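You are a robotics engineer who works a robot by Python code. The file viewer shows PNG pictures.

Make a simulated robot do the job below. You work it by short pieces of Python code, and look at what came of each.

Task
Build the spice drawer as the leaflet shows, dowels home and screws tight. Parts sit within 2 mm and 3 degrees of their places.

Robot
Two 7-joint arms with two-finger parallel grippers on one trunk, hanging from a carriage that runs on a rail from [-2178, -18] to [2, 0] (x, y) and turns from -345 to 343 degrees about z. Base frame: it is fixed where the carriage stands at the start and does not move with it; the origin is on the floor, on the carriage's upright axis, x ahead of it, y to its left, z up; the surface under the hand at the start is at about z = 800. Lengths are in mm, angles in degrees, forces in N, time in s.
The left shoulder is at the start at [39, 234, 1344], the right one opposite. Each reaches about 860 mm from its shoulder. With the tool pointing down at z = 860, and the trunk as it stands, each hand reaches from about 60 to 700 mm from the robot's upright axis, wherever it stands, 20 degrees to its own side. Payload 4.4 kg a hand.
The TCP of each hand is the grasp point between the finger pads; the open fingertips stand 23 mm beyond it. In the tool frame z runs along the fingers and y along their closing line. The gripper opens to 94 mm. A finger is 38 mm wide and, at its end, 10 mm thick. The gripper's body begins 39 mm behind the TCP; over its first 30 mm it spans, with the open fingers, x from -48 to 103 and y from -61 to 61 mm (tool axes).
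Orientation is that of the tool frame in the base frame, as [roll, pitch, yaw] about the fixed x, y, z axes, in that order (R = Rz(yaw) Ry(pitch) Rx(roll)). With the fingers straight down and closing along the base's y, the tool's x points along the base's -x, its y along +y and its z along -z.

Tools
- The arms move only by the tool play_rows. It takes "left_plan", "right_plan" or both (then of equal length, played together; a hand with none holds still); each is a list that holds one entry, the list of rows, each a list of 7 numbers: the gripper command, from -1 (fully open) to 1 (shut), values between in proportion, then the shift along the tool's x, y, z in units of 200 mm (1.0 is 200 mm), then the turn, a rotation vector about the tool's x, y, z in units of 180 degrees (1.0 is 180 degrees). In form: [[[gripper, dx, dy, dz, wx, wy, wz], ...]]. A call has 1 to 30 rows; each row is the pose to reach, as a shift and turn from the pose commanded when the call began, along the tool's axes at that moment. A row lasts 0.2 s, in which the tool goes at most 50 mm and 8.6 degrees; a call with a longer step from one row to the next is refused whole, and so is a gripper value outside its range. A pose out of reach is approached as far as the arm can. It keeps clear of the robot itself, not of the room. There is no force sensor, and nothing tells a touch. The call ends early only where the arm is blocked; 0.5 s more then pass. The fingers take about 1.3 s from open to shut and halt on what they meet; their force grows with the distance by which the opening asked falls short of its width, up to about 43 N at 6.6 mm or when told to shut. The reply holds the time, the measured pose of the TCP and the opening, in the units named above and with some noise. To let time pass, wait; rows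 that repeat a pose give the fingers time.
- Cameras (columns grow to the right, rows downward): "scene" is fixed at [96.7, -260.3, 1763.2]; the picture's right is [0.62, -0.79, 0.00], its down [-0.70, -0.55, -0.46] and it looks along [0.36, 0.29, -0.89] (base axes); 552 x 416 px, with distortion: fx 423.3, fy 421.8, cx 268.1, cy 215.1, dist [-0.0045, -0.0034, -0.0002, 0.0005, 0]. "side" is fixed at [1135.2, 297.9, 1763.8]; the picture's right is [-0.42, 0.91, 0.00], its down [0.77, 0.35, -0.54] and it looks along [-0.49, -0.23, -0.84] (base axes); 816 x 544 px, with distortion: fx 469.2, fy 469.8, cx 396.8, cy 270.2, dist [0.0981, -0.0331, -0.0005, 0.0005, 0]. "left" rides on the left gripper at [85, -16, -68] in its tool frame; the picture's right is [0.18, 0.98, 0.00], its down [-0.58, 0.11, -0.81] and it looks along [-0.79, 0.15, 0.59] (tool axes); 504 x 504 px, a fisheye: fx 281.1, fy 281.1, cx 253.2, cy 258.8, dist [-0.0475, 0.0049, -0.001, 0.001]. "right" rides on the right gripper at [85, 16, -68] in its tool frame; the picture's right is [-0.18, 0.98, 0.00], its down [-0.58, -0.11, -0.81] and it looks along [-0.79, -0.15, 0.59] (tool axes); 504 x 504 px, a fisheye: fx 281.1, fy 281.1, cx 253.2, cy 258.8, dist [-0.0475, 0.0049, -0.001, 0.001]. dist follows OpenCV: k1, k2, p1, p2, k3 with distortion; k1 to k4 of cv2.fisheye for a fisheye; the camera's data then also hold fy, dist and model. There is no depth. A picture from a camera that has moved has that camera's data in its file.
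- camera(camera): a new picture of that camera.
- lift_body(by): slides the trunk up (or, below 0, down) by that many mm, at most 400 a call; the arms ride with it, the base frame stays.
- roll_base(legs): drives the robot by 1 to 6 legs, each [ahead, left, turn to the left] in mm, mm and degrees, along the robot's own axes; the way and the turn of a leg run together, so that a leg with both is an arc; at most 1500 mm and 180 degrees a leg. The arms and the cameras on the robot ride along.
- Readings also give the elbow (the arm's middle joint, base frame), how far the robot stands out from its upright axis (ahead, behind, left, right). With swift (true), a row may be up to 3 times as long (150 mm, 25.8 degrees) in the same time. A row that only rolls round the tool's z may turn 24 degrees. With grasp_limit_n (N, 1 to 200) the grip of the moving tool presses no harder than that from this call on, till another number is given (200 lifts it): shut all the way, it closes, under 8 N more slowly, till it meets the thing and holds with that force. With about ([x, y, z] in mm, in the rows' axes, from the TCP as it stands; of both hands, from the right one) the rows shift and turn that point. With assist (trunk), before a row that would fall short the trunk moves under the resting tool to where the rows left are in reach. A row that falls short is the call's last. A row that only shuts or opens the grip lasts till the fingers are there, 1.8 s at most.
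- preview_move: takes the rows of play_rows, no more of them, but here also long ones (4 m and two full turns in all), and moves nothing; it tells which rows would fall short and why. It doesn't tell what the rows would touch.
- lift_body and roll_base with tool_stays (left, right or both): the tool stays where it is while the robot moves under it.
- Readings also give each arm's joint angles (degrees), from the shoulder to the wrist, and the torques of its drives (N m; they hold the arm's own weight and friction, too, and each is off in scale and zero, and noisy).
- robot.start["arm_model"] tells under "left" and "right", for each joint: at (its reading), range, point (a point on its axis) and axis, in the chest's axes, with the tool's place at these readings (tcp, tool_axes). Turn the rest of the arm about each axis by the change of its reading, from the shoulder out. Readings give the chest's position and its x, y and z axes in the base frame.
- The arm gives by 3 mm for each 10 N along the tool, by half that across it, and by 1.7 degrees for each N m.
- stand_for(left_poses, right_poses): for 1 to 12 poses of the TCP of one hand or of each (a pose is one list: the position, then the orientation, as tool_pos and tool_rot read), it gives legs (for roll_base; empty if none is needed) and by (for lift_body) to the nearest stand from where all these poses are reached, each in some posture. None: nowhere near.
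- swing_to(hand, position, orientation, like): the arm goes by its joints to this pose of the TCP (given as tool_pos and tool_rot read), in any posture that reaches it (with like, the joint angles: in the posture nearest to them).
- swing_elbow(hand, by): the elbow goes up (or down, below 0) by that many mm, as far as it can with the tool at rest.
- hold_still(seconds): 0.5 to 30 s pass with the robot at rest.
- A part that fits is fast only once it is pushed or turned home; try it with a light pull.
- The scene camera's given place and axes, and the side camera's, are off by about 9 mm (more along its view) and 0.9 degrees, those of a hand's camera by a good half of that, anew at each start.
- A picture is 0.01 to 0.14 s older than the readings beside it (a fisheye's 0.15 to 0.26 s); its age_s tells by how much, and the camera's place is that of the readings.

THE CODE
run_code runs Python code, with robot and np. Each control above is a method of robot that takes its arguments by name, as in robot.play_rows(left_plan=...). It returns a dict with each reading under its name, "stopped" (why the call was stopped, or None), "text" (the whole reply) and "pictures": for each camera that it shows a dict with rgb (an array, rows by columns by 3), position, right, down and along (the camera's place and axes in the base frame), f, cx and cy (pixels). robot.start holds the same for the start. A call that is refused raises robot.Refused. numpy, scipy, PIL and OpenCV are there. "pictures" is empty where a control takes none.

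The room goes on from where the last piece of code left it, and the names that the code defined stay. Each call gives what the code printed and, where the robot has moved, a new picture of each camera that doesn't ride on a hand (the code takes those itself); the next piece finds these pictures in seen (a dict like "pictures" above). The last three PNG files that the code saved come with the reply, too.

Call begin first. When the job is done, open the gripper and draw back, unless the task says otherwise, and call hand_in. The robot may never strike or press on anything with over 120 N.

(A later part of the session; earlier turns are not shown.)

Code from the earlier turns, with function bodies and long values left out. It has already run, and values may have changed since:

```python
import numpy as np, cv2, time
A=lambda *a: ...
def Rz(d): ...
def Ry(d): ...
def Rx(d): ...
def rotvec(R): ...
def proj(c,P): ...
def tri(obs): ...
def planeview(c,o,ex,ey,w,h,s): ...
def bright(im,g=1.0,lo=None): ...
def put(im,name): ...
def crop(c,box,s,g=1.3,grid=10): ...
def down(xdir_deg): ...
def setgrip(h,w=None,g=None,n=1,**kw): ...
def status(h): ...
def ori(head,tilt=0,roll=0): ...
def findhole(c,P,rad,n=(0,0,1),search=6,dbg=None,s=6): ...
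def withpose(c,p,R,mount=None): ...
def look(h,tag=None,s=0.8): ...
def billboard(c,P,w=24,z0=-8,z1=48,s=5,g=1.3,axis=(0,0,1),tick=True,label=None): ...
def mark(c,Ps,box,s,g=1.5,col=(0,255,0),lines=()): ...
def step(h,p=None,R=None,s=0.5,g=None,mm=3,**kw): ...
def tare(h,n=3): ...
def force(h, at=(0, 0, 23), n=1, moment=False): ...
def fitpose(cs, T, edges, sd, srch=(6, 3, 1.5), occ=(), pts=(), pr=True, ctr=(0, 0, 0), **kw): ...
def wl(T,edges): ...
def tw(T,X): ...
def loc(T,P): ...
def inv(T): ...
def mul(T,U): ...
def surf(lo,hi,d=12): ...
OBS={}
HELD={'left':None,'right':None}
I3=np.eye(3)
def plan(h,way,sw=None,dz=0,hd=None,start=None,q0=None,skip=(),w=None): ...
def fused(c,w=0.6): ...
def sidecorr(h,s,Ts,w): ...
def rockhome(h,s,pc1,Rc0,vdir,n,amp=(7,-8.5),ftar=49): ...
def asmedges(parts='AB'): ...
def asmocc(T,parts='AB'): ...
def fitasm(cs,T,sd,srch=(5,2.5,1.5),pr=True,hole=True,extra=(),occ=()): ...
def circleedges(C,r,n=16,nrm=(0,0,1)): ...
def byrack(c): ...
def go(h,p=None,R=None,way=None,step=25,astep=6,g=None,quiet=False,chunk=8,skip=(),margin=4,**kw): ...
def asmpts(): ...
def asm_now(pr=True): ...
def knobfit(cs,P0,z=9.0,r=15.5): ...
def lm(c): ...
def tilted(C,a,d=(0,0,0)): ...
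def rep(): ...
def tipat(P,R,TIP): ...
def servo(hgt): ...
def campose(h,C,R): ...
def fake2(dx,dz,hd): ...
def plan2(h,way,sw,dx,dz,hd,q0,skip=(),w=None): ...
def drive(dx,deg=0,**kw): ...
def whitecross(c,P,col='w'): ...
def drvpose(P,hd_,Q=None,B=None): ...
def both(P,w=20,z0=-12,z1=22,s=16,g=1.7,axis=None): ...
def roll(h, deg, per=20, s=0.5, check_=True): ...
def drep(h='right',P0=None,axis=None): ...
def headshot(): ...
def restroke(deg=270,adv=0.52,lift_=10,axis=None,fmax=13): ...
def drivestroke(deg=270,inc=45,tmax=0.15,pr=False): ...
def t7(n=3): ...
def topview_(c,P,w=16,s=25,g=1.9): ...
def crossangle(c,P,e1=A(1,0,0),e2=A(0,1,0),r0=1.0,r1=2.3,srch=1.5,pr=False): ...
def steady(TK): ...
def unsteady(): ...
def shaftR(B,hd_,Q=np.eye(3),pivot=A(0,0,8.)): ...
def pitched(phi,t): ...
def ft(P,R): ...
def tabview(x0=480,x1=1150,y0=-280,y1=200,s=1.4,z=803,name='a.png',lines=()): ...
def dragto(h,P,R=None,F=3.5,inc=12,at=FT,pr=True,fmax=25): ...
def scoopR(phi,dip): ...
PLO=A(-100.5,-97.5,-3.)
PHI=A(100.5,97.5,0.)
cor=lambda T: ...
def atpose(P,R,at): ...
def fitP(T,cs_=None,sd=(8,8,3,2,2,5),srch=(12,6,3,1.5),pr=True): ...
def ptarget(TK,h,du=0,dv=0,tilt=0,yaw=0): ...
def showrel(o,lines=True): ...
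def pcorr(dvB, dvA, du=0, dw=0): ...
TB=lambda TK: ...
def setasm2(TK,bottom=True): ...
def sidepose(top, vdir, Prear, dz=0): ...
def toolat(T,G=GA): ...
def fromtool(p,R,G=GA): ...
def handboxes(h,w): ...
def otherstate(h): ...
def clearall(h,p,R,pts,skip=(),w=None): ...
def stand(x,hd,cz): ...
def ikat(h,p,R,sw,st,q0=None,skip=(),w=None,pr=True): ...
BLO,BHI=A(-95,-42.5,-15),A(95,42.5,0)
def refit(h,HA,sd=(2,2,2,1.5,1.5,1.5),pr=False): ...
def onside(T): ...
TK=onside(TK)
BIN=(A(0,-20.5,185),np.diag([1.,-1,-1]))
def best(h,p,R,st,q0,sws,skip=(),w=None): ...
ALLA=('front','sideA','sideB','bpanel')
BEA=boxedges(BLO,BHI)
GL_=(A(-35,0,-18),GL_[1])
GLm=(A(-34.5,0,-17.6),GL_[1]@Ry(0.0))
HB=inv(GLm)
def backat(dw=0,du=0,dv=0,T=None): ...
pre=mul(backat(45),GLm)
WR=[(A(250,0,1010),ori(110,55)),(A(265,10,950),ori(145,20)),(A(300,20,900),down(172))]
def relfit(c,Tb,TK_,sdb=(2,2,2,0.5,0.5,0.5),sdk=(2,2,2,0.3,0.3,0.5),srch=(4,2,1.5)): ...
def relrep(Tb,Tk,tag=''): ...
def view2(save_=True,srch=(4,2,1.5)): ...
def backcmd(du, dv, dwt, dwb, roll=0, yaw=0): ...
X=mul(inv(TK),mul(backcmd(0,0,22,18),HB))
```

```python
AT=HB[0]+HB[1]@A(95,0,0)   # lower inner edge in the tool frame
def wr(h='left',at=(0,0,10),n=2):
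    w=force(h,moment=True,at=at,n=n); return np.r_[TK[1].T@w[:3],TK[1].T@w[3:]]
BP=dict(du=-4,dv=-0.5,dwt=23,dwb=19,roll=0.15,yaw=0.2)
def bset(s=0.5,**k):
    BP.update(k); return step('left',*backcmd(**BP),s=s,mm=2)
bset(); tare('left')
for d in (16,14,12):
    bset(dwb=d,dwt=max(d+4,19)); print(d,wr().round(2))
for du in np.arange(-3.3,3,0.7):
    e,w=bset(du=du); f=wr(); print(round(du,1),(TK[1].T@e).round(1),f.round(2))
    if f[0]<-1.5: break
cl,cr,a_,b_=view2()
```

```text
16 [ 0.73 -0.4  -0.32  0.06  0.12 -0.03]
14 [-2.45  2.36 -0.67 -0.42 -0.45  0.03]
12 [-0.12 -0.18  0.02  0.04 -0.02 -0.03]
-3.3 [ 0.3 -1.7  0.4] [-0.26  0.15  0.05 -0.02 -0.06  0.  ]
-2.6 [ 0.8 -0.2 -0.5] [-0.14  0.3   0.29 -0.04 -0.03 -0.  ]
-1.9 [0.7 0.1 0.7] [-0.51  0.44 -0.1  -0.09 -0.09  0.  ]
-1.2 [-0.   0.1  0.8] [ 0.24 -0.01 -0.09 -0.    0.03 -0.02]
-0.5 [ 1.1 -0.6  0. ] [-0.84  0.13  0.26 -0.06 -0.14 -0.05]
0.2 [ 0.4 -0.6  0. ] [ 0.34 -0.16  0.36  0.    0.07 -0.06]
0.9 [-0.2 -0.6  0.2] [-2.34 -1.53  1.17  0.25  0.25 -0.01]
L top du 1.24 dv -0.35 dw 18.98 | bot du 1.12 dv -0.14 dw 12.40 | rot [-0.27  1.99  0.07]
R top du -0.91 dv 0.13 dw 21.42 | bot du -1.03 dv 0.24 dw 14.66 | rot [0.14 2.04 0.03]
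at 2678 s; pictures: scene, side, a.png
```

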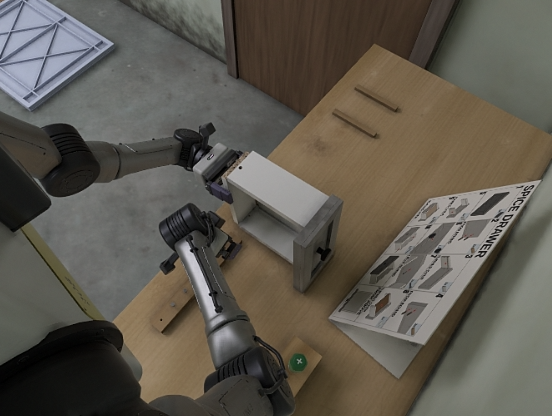

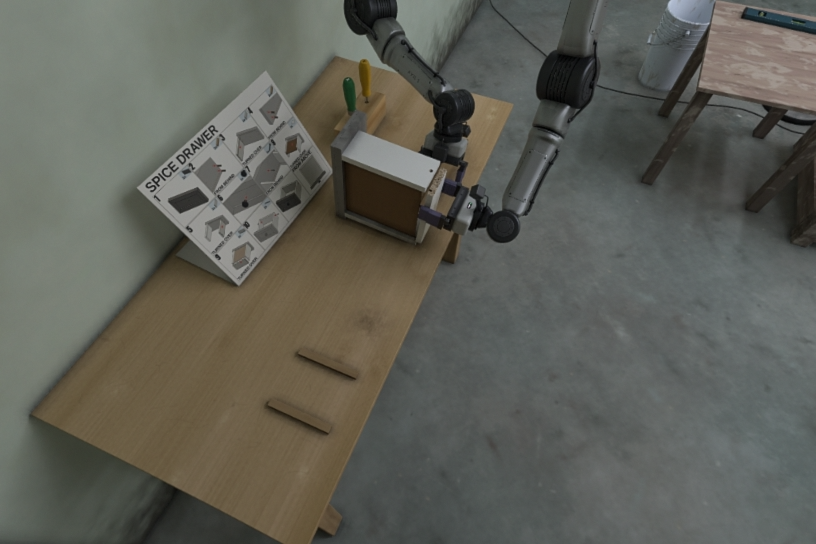

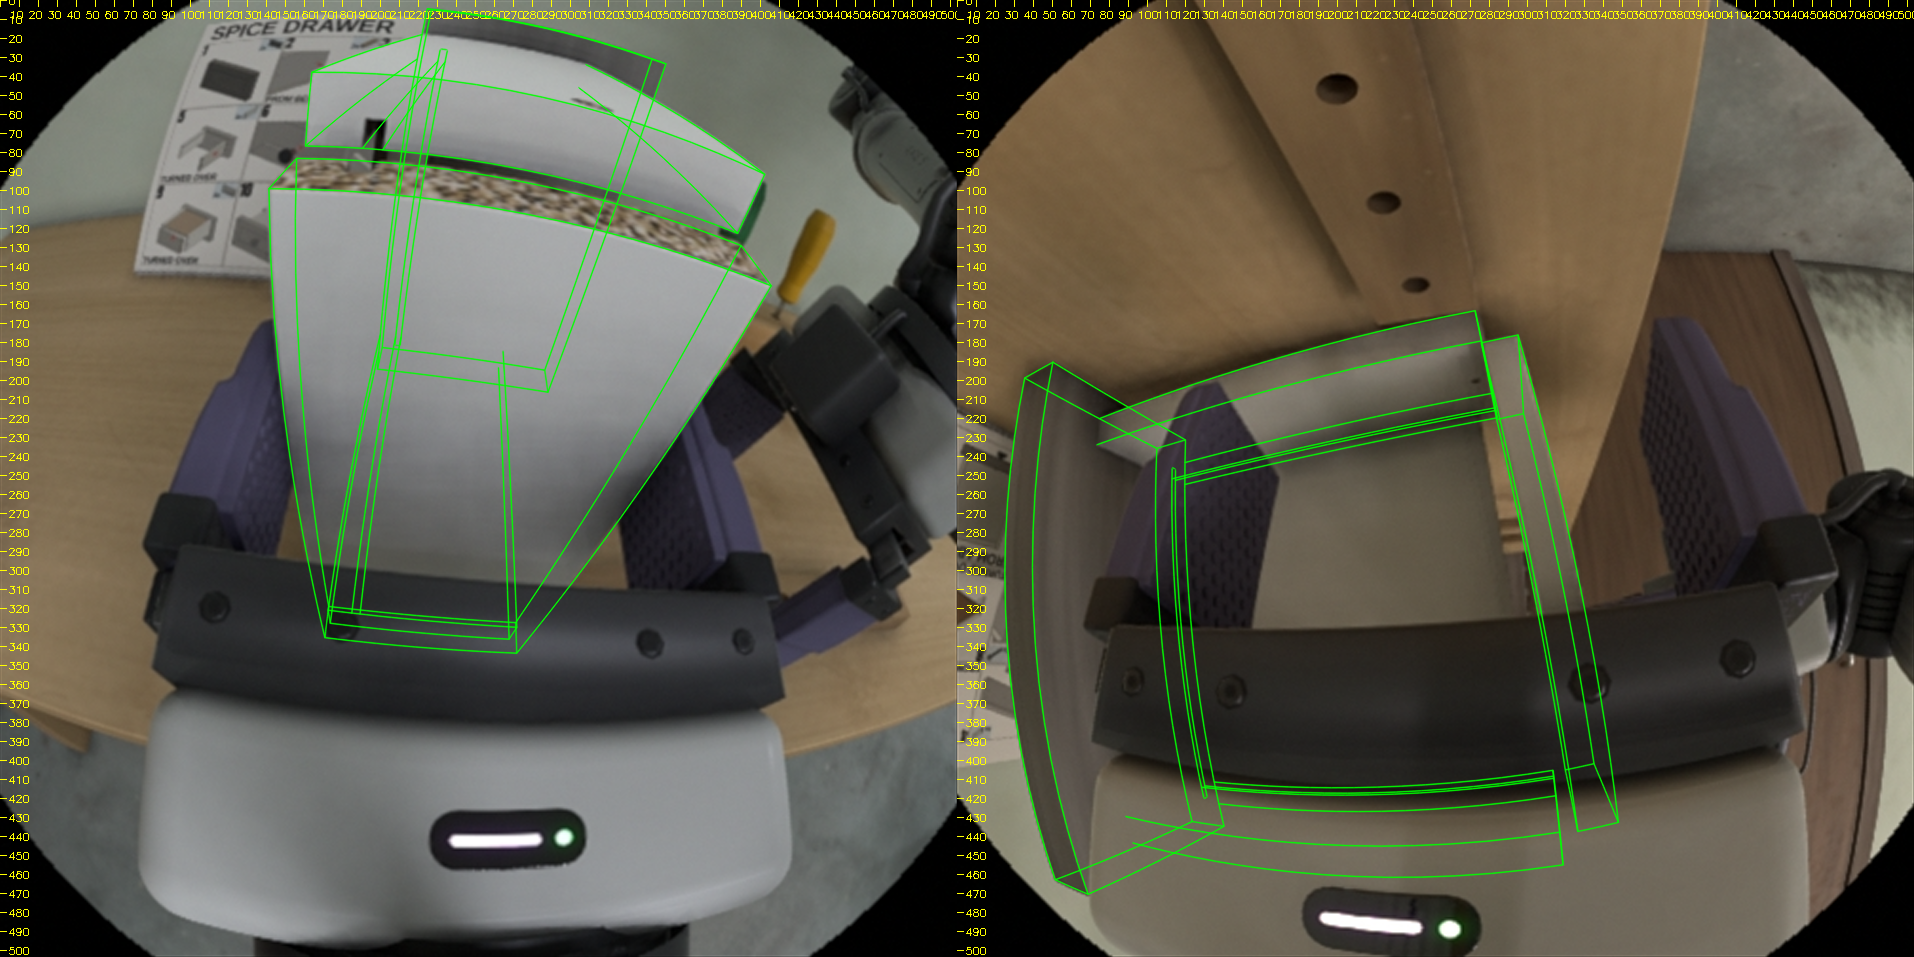

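```python
print(wr(n=3).round(2))
put(np.hstack([crop(cr,(250,150,320,230),10,2.2),mark(cr,[],(250,150,320,230),10,2.2,lines=wl(b_[0],BEA)+wl(b_[1],asmedges()))]),'a.png')
put(crop(cl,(130,20,420,170),6,1.4),'b.png')
```

```text
[-4.58 -0.01  1.27 -0.03 -0.16 -0.01]
at 2679 s; pictures: scene, side, a.png, b.png
```

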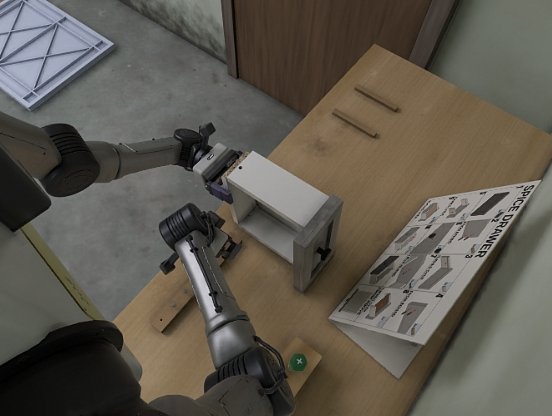

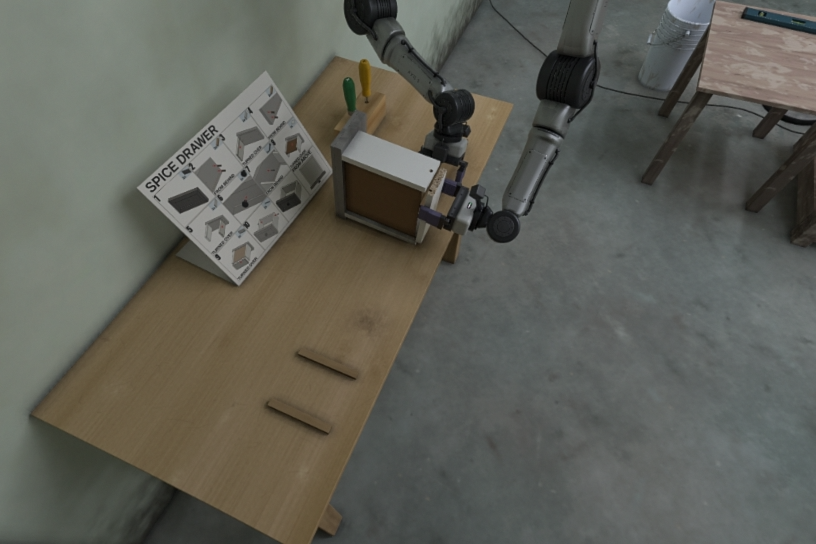

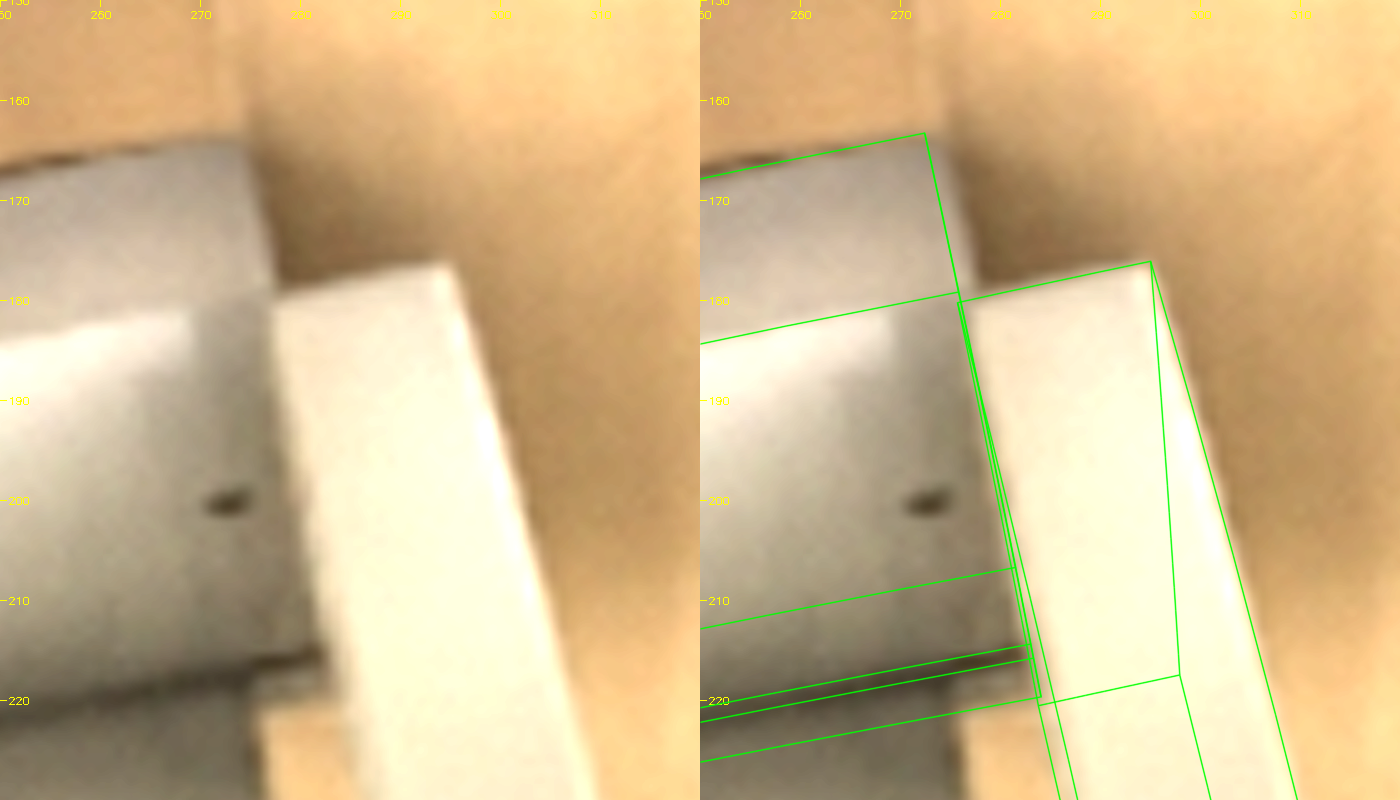

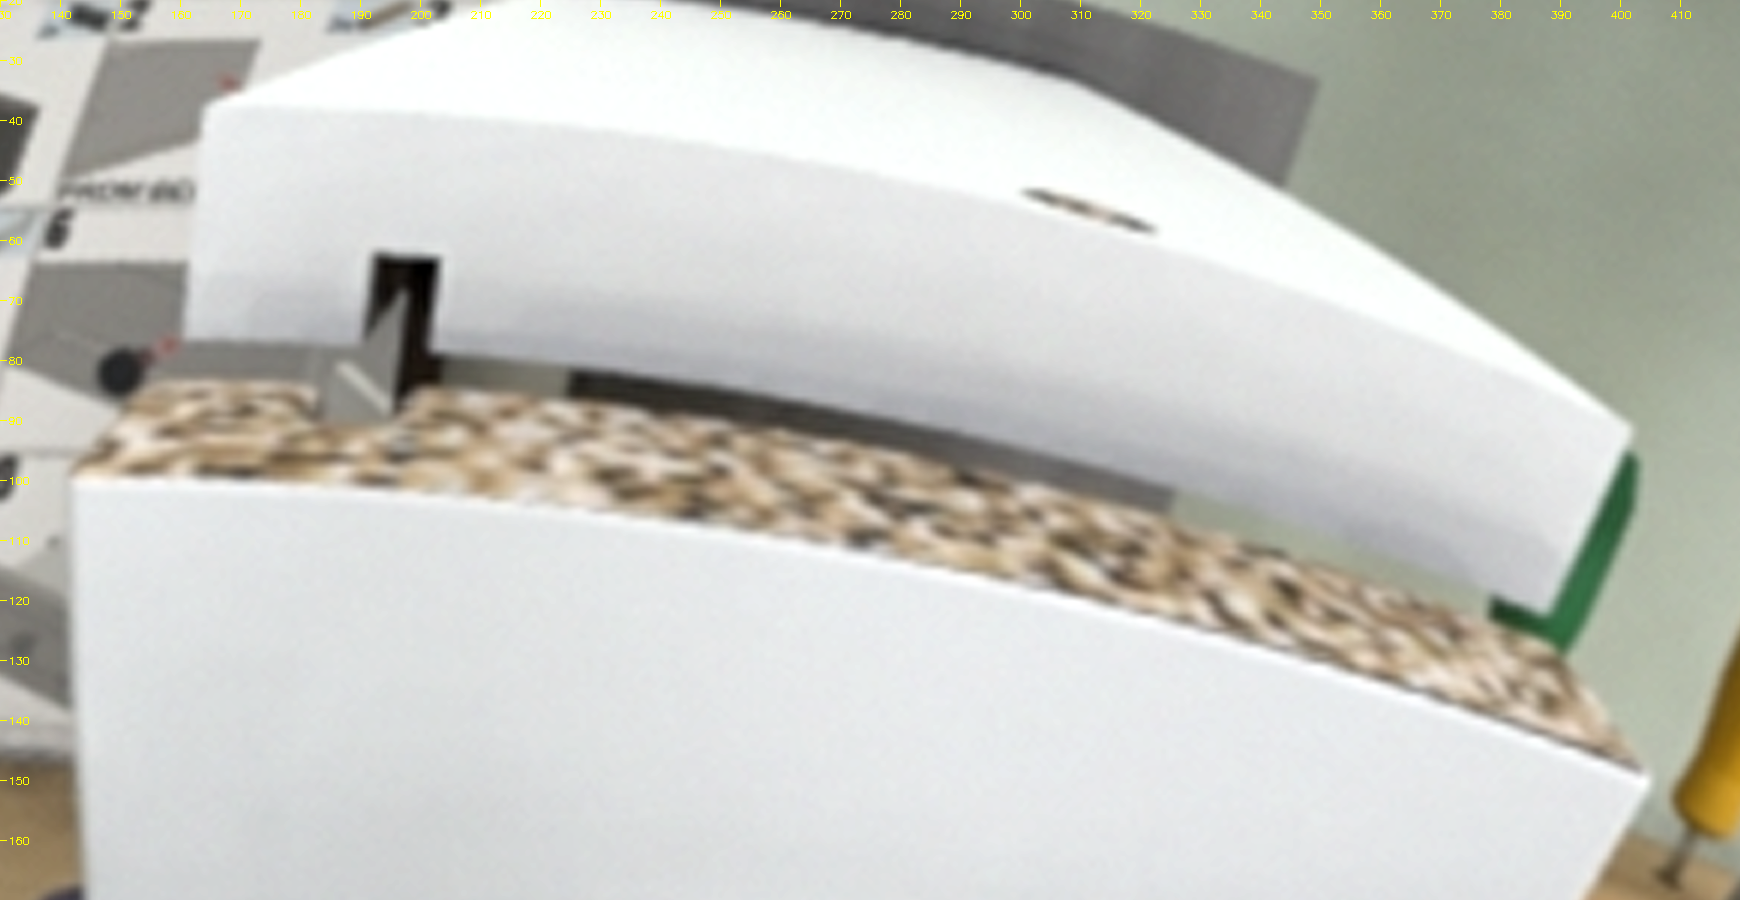

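```python
for k in (dict(du=-0.2),dict(dwb=10.5,dwt=17),dict(dwb=10,dwt=15),dict(dwt=13.5),dict(dwt=12),dict(dwt=10,dwb=9),dict(dwt=8,dwb=7.5),dict(dwt=6,dwb=5.5)):
    e,w=bset(**k); f=wr(); print(k,(TK[1].T@e).round(1),f.round(2))
    if f[2]>2.8:
        f=wr(n=3); print('again',f.round(2))
        if f[2]>2.5: break
cl,cr,a_,b_=view2(False)
put(crop(cr,(230,150,320,330),6,2.2),'a.png')
put(crop(cl,(130,20,420,170),6,1.4),'b.png')
```

```text
{'du': -0.2} [ 1.2 -0.3  0.4] [-3.35  2.49  0.35 -0.46 -0.54 -0.01]
{'dwb': 10.5, 'dwt': 17} [ 1.4 -0.5  1. ] [-3.96  1.34 -0.09 -0.16 -0.25 -0.06]
{'dwb': 10, 'dwt': 15} [0.5 0.2 2.7] [-4.38  1.64  1.03 -0.31 -0.42 -0.12]
{'dwt': 13.5} [0.8 0.9 0.5] [-2.07  0.88  0.18 -0.1  -0.06 -0.06]
{'dwt': 12} [ 0.5 -1.2  0.8] [-0.06 -0.56 -0.17  0.08  0.13 -0.07]
{'dwt': 10, 'dwb': 9} [ 2.2 -0.7 -1. ] [-0.92  0.67  0.35 -0.11 -0.11 -0.03]
{'dwt': 8, 'dwb': 7.5} [ 2.7 -0.5  0.9] [-1.18 -0.18  0.22  0.01  0.1  -0.08]
{'dwt': 6, 'dwb': 5.5} [ 1.9 -0.8 -0.4] [-2.46 -0.05  0.52 -0.04 -0.05 -0.08]
L top du 1.05 dv -0.03 dw 6.42 | bot du 1.05 dv -0.50 dw 5.16 | rot [ 0.15  0.38 -0.14]
R top du -1.38 dv 0.25 dw 8.90 | bot du -1.39 dv -0.82 dw 6.91 | rot [ 0.53  0.6  -0.33]
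at 2692 s; pictures: scene, side, a.png, b.png
```

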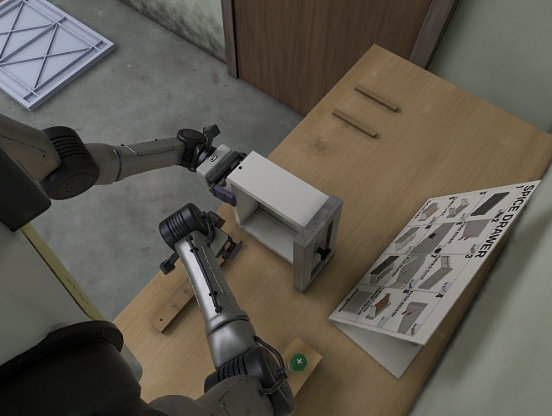

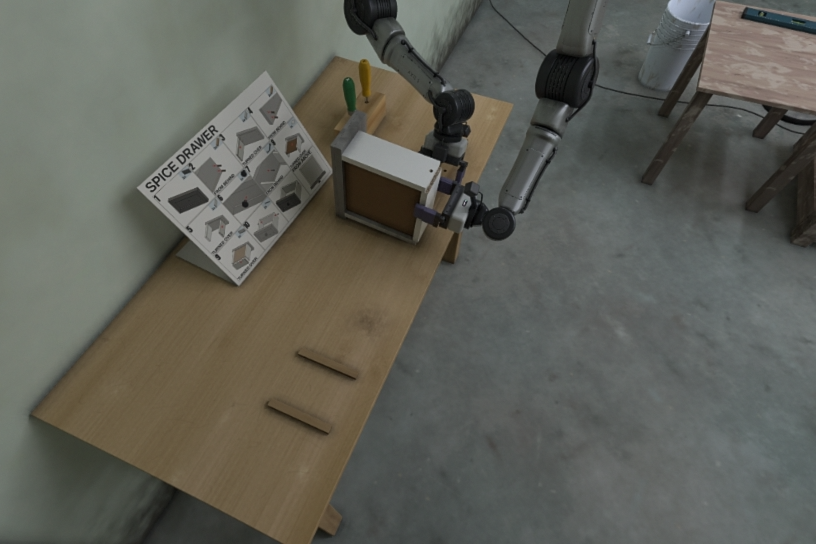

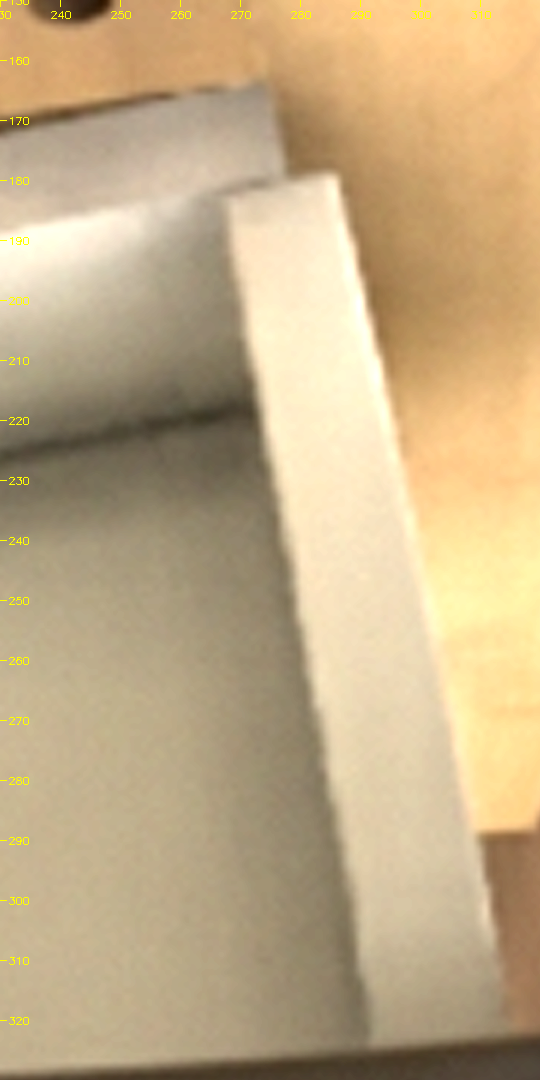

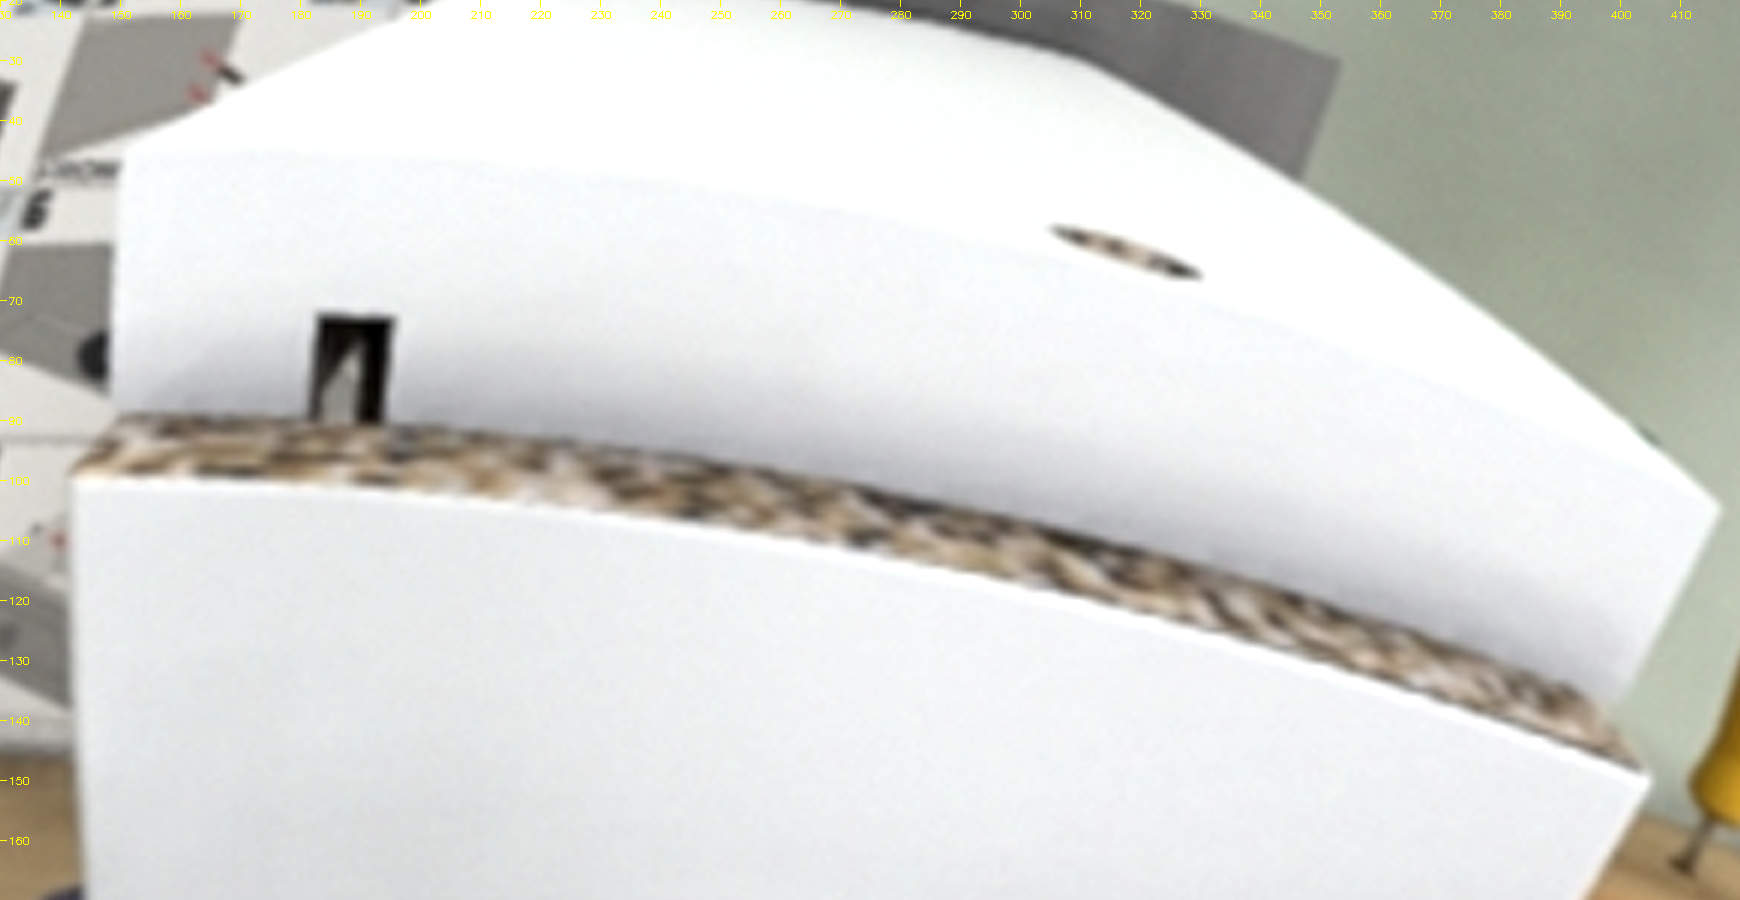

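```python
for k in (dict(du=-0.6,dwb=3.8,dwt=5.5),dict(dwb=2.3,dwt=4.5),dict(dwb=1,dwt=3.3),dict(dwb=0,dwt=2.2),dict(dwb=-1,dwt=1.2)):
    e,w=bset(**k); f=wr(); print(k,(TK[1].T@e).round(1),f.round(2))
    if f[2]>2.3:
        f=wr(n=3); print('again',f.round(2))
        if f[2]>2.3: break
cl,cr,a_,b_=view2(False)
put(crop(cr,(230,150,320,330),6,2.2),'a.png')
put(crop(cl,(130,20,430,170),6,1.4),'b.png')
```

```text
{'du': -0.6, 'dwb': 3.8, 'dwt': 5.5} [1.1 0.5 0. ] [-1.46  0.96 -0.24 -0.16 -0.15 -0.04]
{'dwb': 2.3, 'dwt': 4.5} [ 0.9  0.7 -0.1] [-0.72  1.8  -0.02 -0.3  -0.29 -0.07]
{'dwb': 1, 'dwt': 3.3} [0.7 0.3 0.4] [ 0.84 -0.94 -0.29  0.16  0.13 -0.01]
{'dwb': 0, 'dwt': 2.2} [ 0.4 -0.6  0.3] [-2.52  0.73  0.05 -0.17 -0.23 -0.09]
{'dwb': -1, 'dwt': 1.2} [ 1.9 -1.   0.6] [-2.25  1.56 -0.06 -0.28 -0.35 -0.  ]
L top du 1.44 dv -1.21 dw -5.13 | bot du 1.31 dv -0.54 dw -11.95 | rot [1.08 2.06 0.18]
R top du -1.74 dv 0.73 dw 4.07 | bot du -1.76 dv 0.00 dw 1.66 | rot [ 0.52  0.73 -0.22]
at 2700 s; pictures: scene, side, a.png, b.png
```

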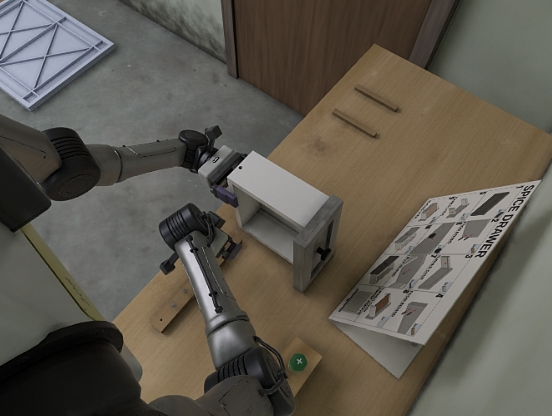

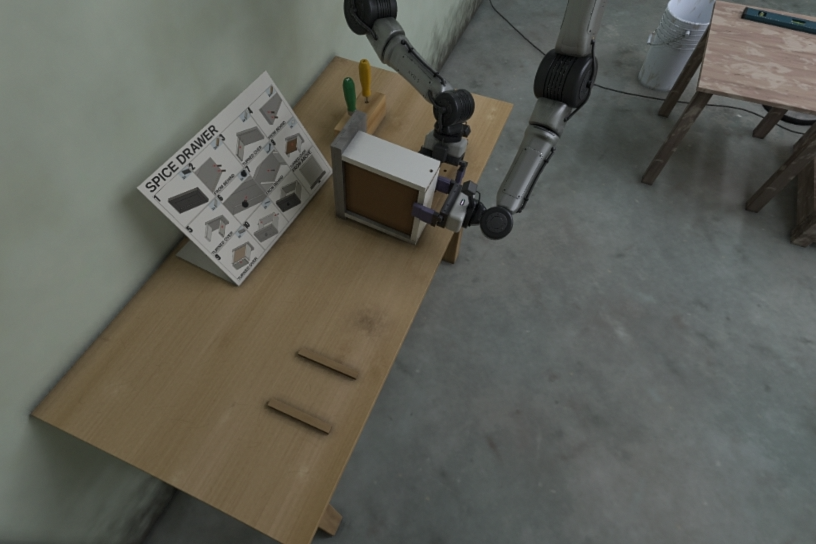

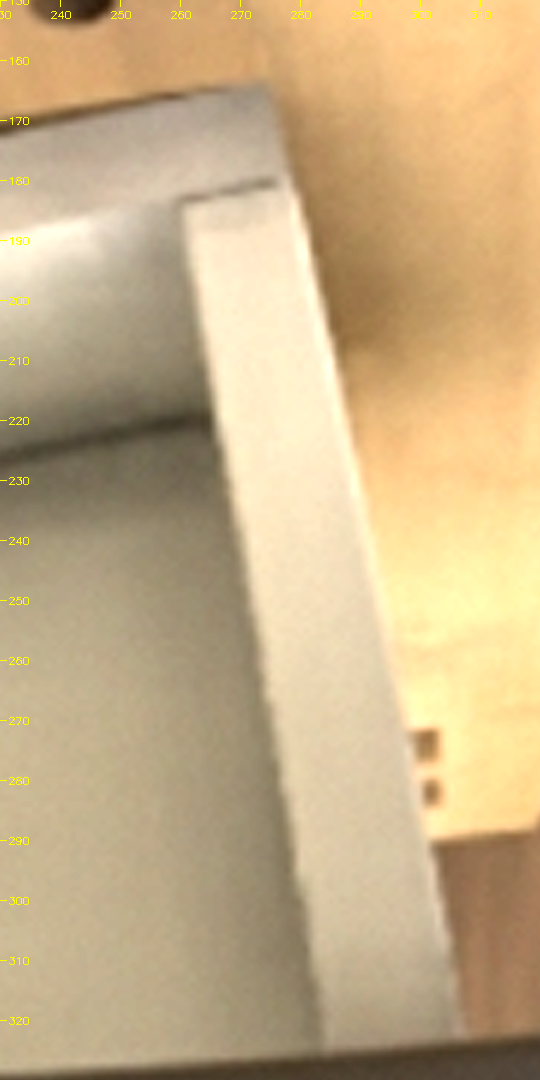

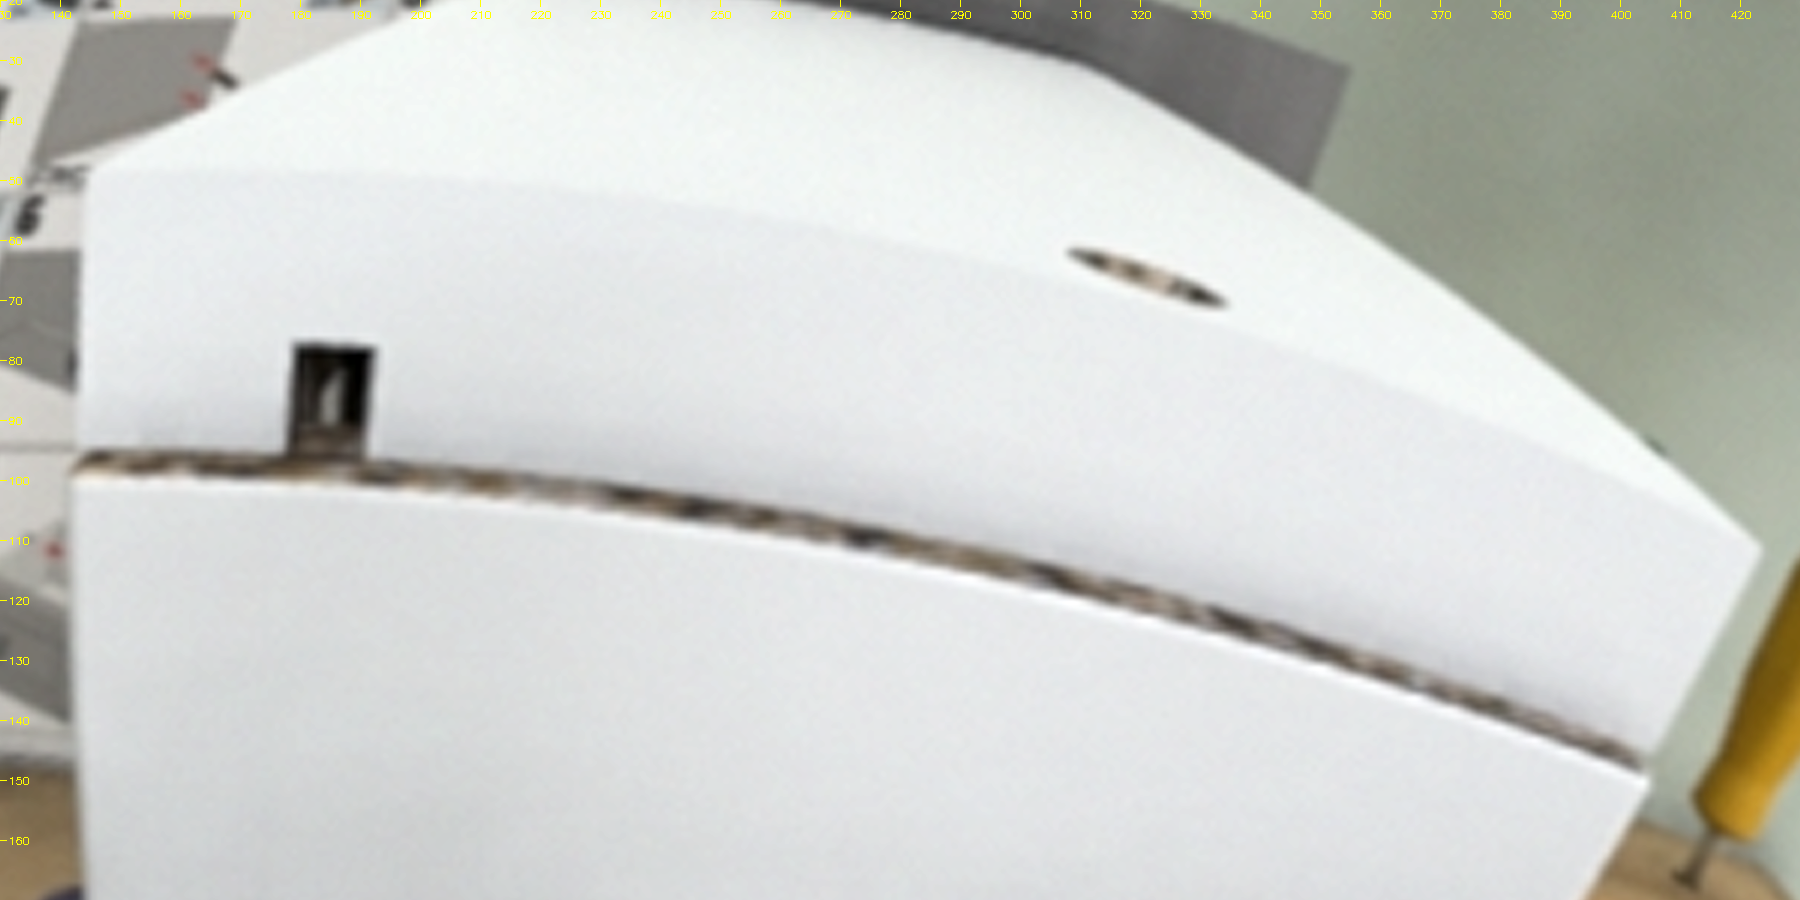

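```python
e,w=bset(dwb=-1.9,dwt=0); print(wr().round(2))
crb=fused(look('right'))
OBS['back']=(backat(),BLO,BHI)
def camat(h,C,R):
    c=withpose(cr if h=='right' else cl,np.zeros(3),R); return A(C)-c['position']
Rv=ori(180,-25); Pv=camat('right',tw(TK,(-150,190,200)),Rv); print(Pv)
go('right',way=[(A(300,45,950),Rv),(Pv,Rv)])
crt=fused(look('right'))
def corner(c,u,s=25,W=30,Hh=24):
    # the top edge plane v=22 round the joint; right is +w, down is +u
    return bright(planeview(c,tw(TK,(u-Hh/2,22,178)),TK[1][:,2],TK[1][:,0],W,Hh,s),1.6)
put(np.hstack([corner(crt,-95),corner(crb,95)]),'a.png')
print(loc(TK,crt['position']),loc(TK,crb['position']))
put(bright(crt['rgb'],1.3),'b.png')
```

```text
[-0.5  -0.98  0.68  0.16  0.17 -0.1 ]
[ 342.03   58.05 1037.02]
R [ 342.3   59.1 1037.6] err [0.3 1.1 0.6] rerr [-0.1  0.4  0.2] open 93.8 q [ 20   2 -72 100  -2 -94  65] sw 25 elb [ 147 -238 1139]
[-150.8   189.84  199.74] [-12.93 205.76 197.47]
at 2705 s; pictures: scene, side, a.png, b.png
```

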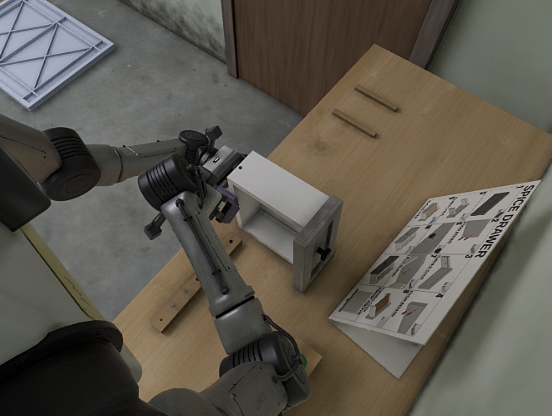

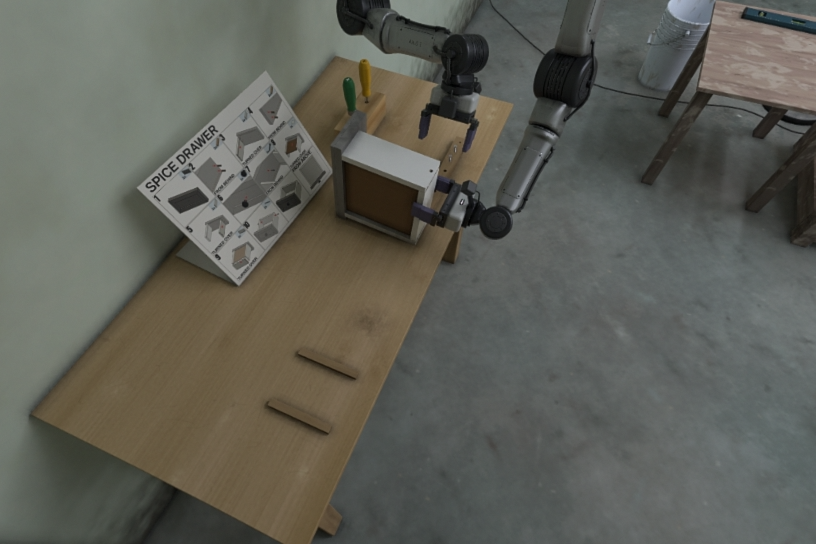

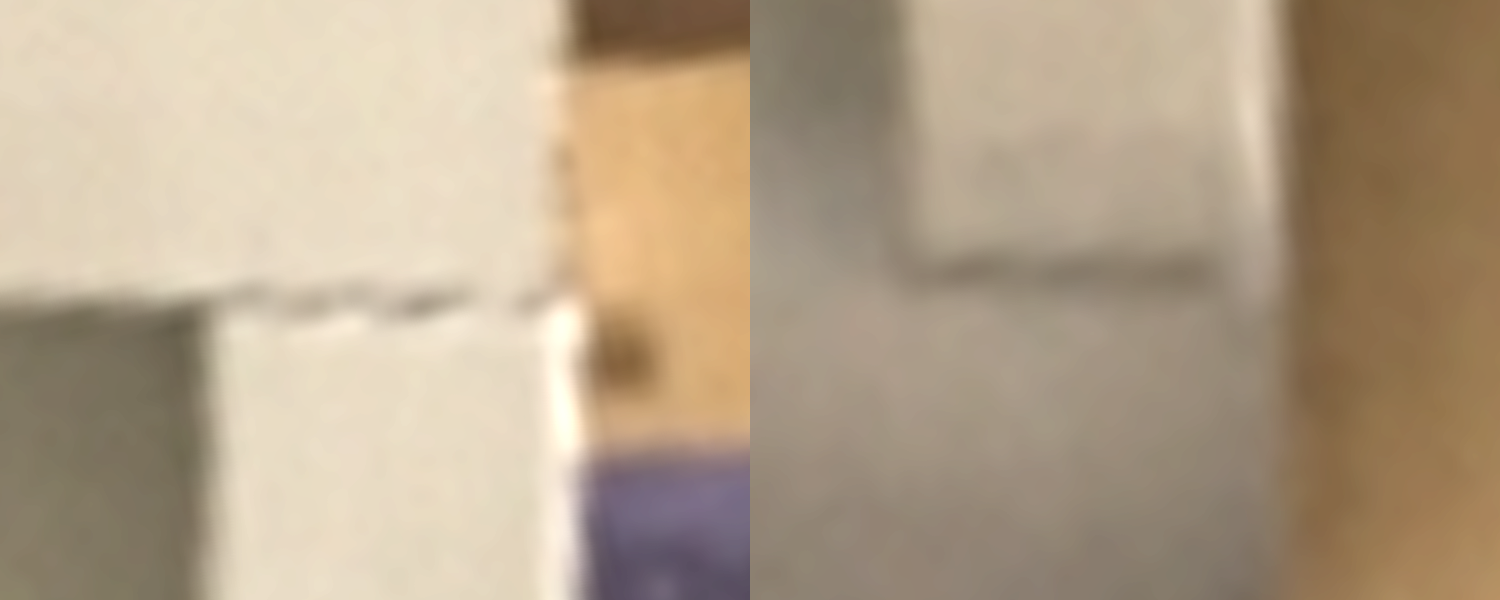

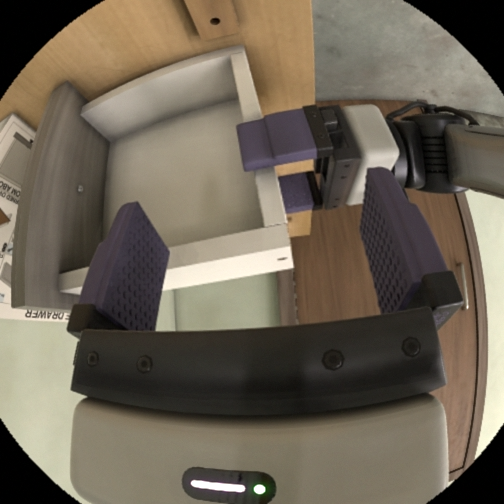

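```python
e,w=bset(dwt=-0.7); print(wr().round(2))
crt=fused(look('right')); im1=corner(crt,-95)
SC=[A(200.95,35.07,818.2),A(160.9,34.66,818.2)]
go('right',way=[(A(270,20,980),ori(180,-20)),(A(215,20,900),ori(180,-15))])
sv=[fused(look('right'))]
go('right',A(185,25,878),ori(180,-20)); sv.append(fused(look('right')))
put(im1,'a.png')
ims=[]
for c in sv:
    for P in SC: ims.append(billboard(c,P,w=20,z0=-5,z1=35,s=16,g=1.5)[0])
put(np.hstack(ims),'b.png'); put(np.hstack([bright(c['rgb'],1.3) for c in sv]),'c.png')
```

```text
[-2.24  0.34  0.4  -0.02 -0.07 -0.05]
R [215.1  20.5 900.7] err [0.1 0.5 0.7] rerr [-0.2 -0.1  0. ] open 93.8 q [  8  10 -78  93  -5 -80  71] sw 16 elb [  55 -278 1117]
R [184.2  24.5 878.3] err [-0.8 -0.5  0.3] rerr [-0.1 -0.2  0.2] open 93.8 q [  4  10 -81  90 -14 -75  76] sw 10 elb [  29 -276 1112]
at 2712 s; pictures: scene, side, a.png, b.png, c.png
```

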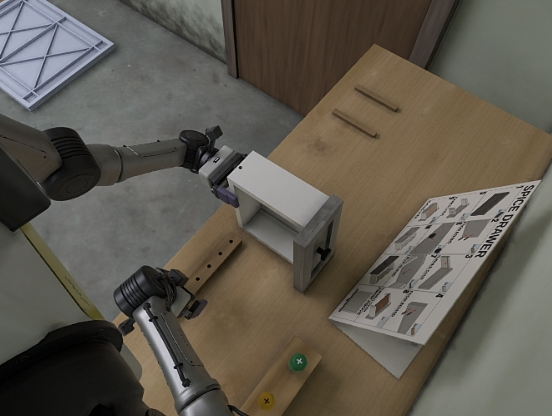

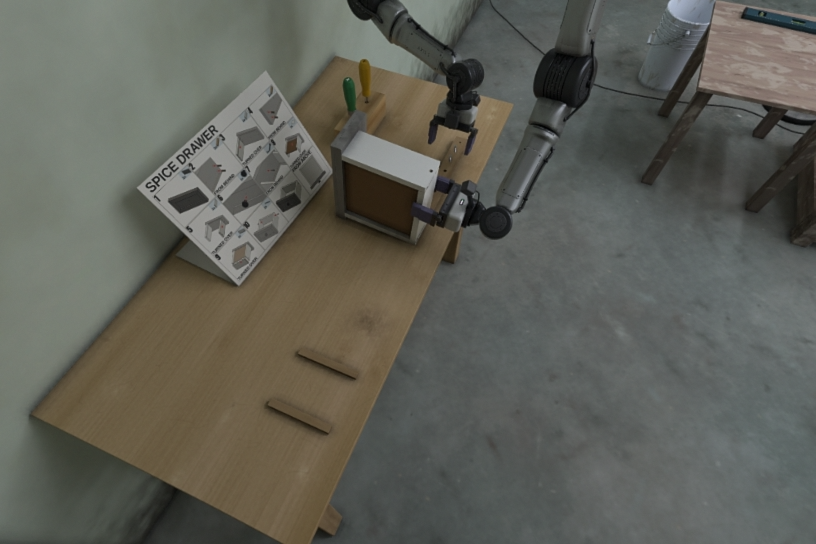

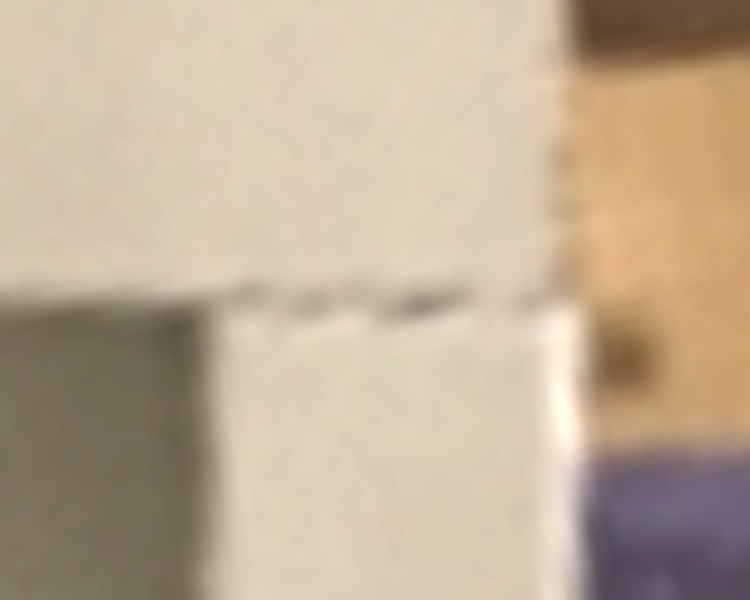

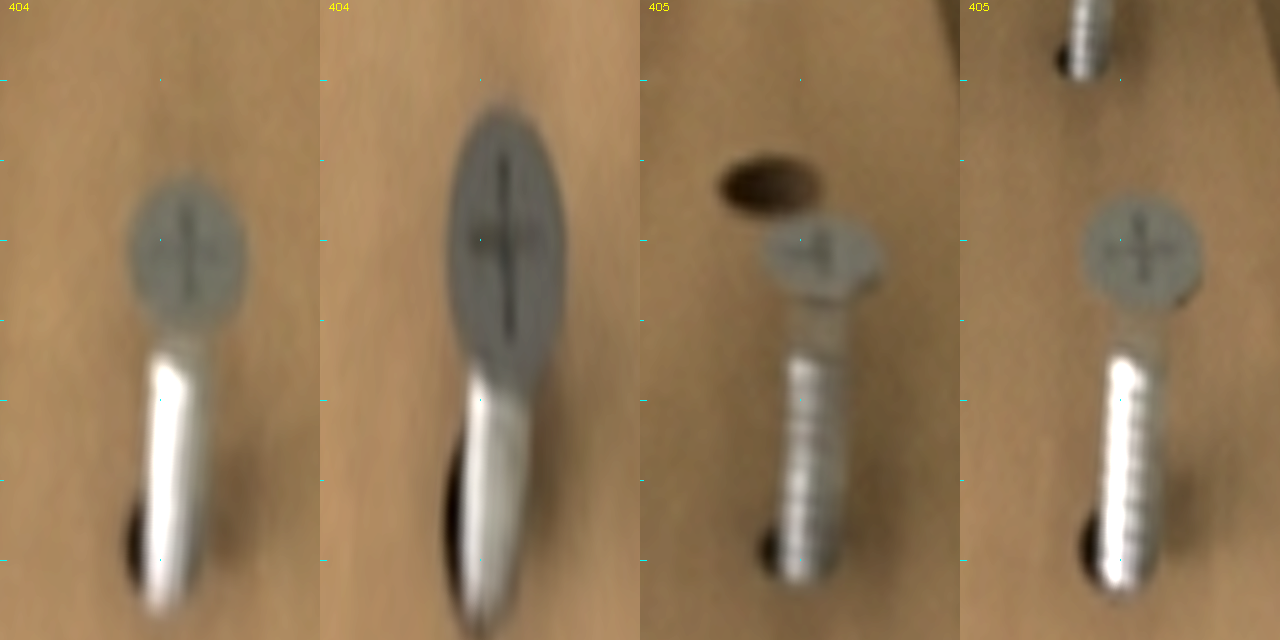

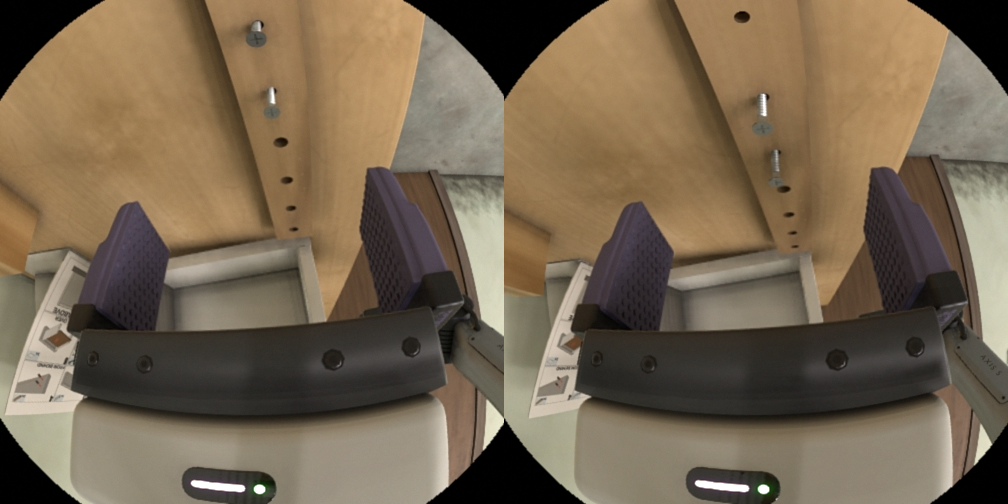

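```python
setgrip('right',30)
for P,R in ((A(205,28,875),ori(215,-14)),(A(205,38,875),ori(145,-14)),(A(209,35,875),ori(180,-9))):
    go('right',P,R,step=12,quiet=True); sv.append(fused(look('right')))
def headfit(cs,P,r=3.75):
    ob=[]
    for c in cs:
        o=findhole(c,P,r,search=3); 
        a,Pc,sc=crossangle(c,P,srch=2.4); print(o['P'].round(2),round(o['r'],2),round(o['rms'],2),'| cross',a,Pc.round(2),sc); ob.append((c,proj(c,Pc)))
    return tri(ob)
H0=A(200.9,33.7,837.3)
print(headfit([sv[0]]+sv[2:],H0))
put(np.vstack([np.hstack([billboard(c,SC[0],w=20,z0=-5,z1=30,s=16,g=1.5)[0] for c in sv[1:]]),np.hstack([topview_(c,H0,16,20,1.6) for c in sv[1:]])]),'a.png')
```

```text
R [184.3  24.5 878.3] err [-0.7 -0.5  0.3] rerr [-0.1 -0.1  0.2] open 29.5 q [  4  10 -81  90 -14 -75  76] sw 10 elb [  26 -276 1113]
[200.58  33.38 837.3 ] 3.75 0.75 | cross 1.1 [201.2   33.25 837.3 ] 1.79
[201.37  33.42 837.3 ] 3.87 0.14 | cross -14.7 [201.35  35.05 837.3 ] 0.34
[197.43  32.42 837.3 ] 4.6 0.84 | cross -0.3 [201.35  34.   837.3 ] 1.69
[200.82  33.42 837.3 ] 3.8 0.63 | cross 43.1 [201.5  34.6 837.3] 0.99
(array([200.83,  34.27, 837.86]), [2.22, 0.97, 0.5, 1.06])
at 2722 s; pictures: scene, side, a.png
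```

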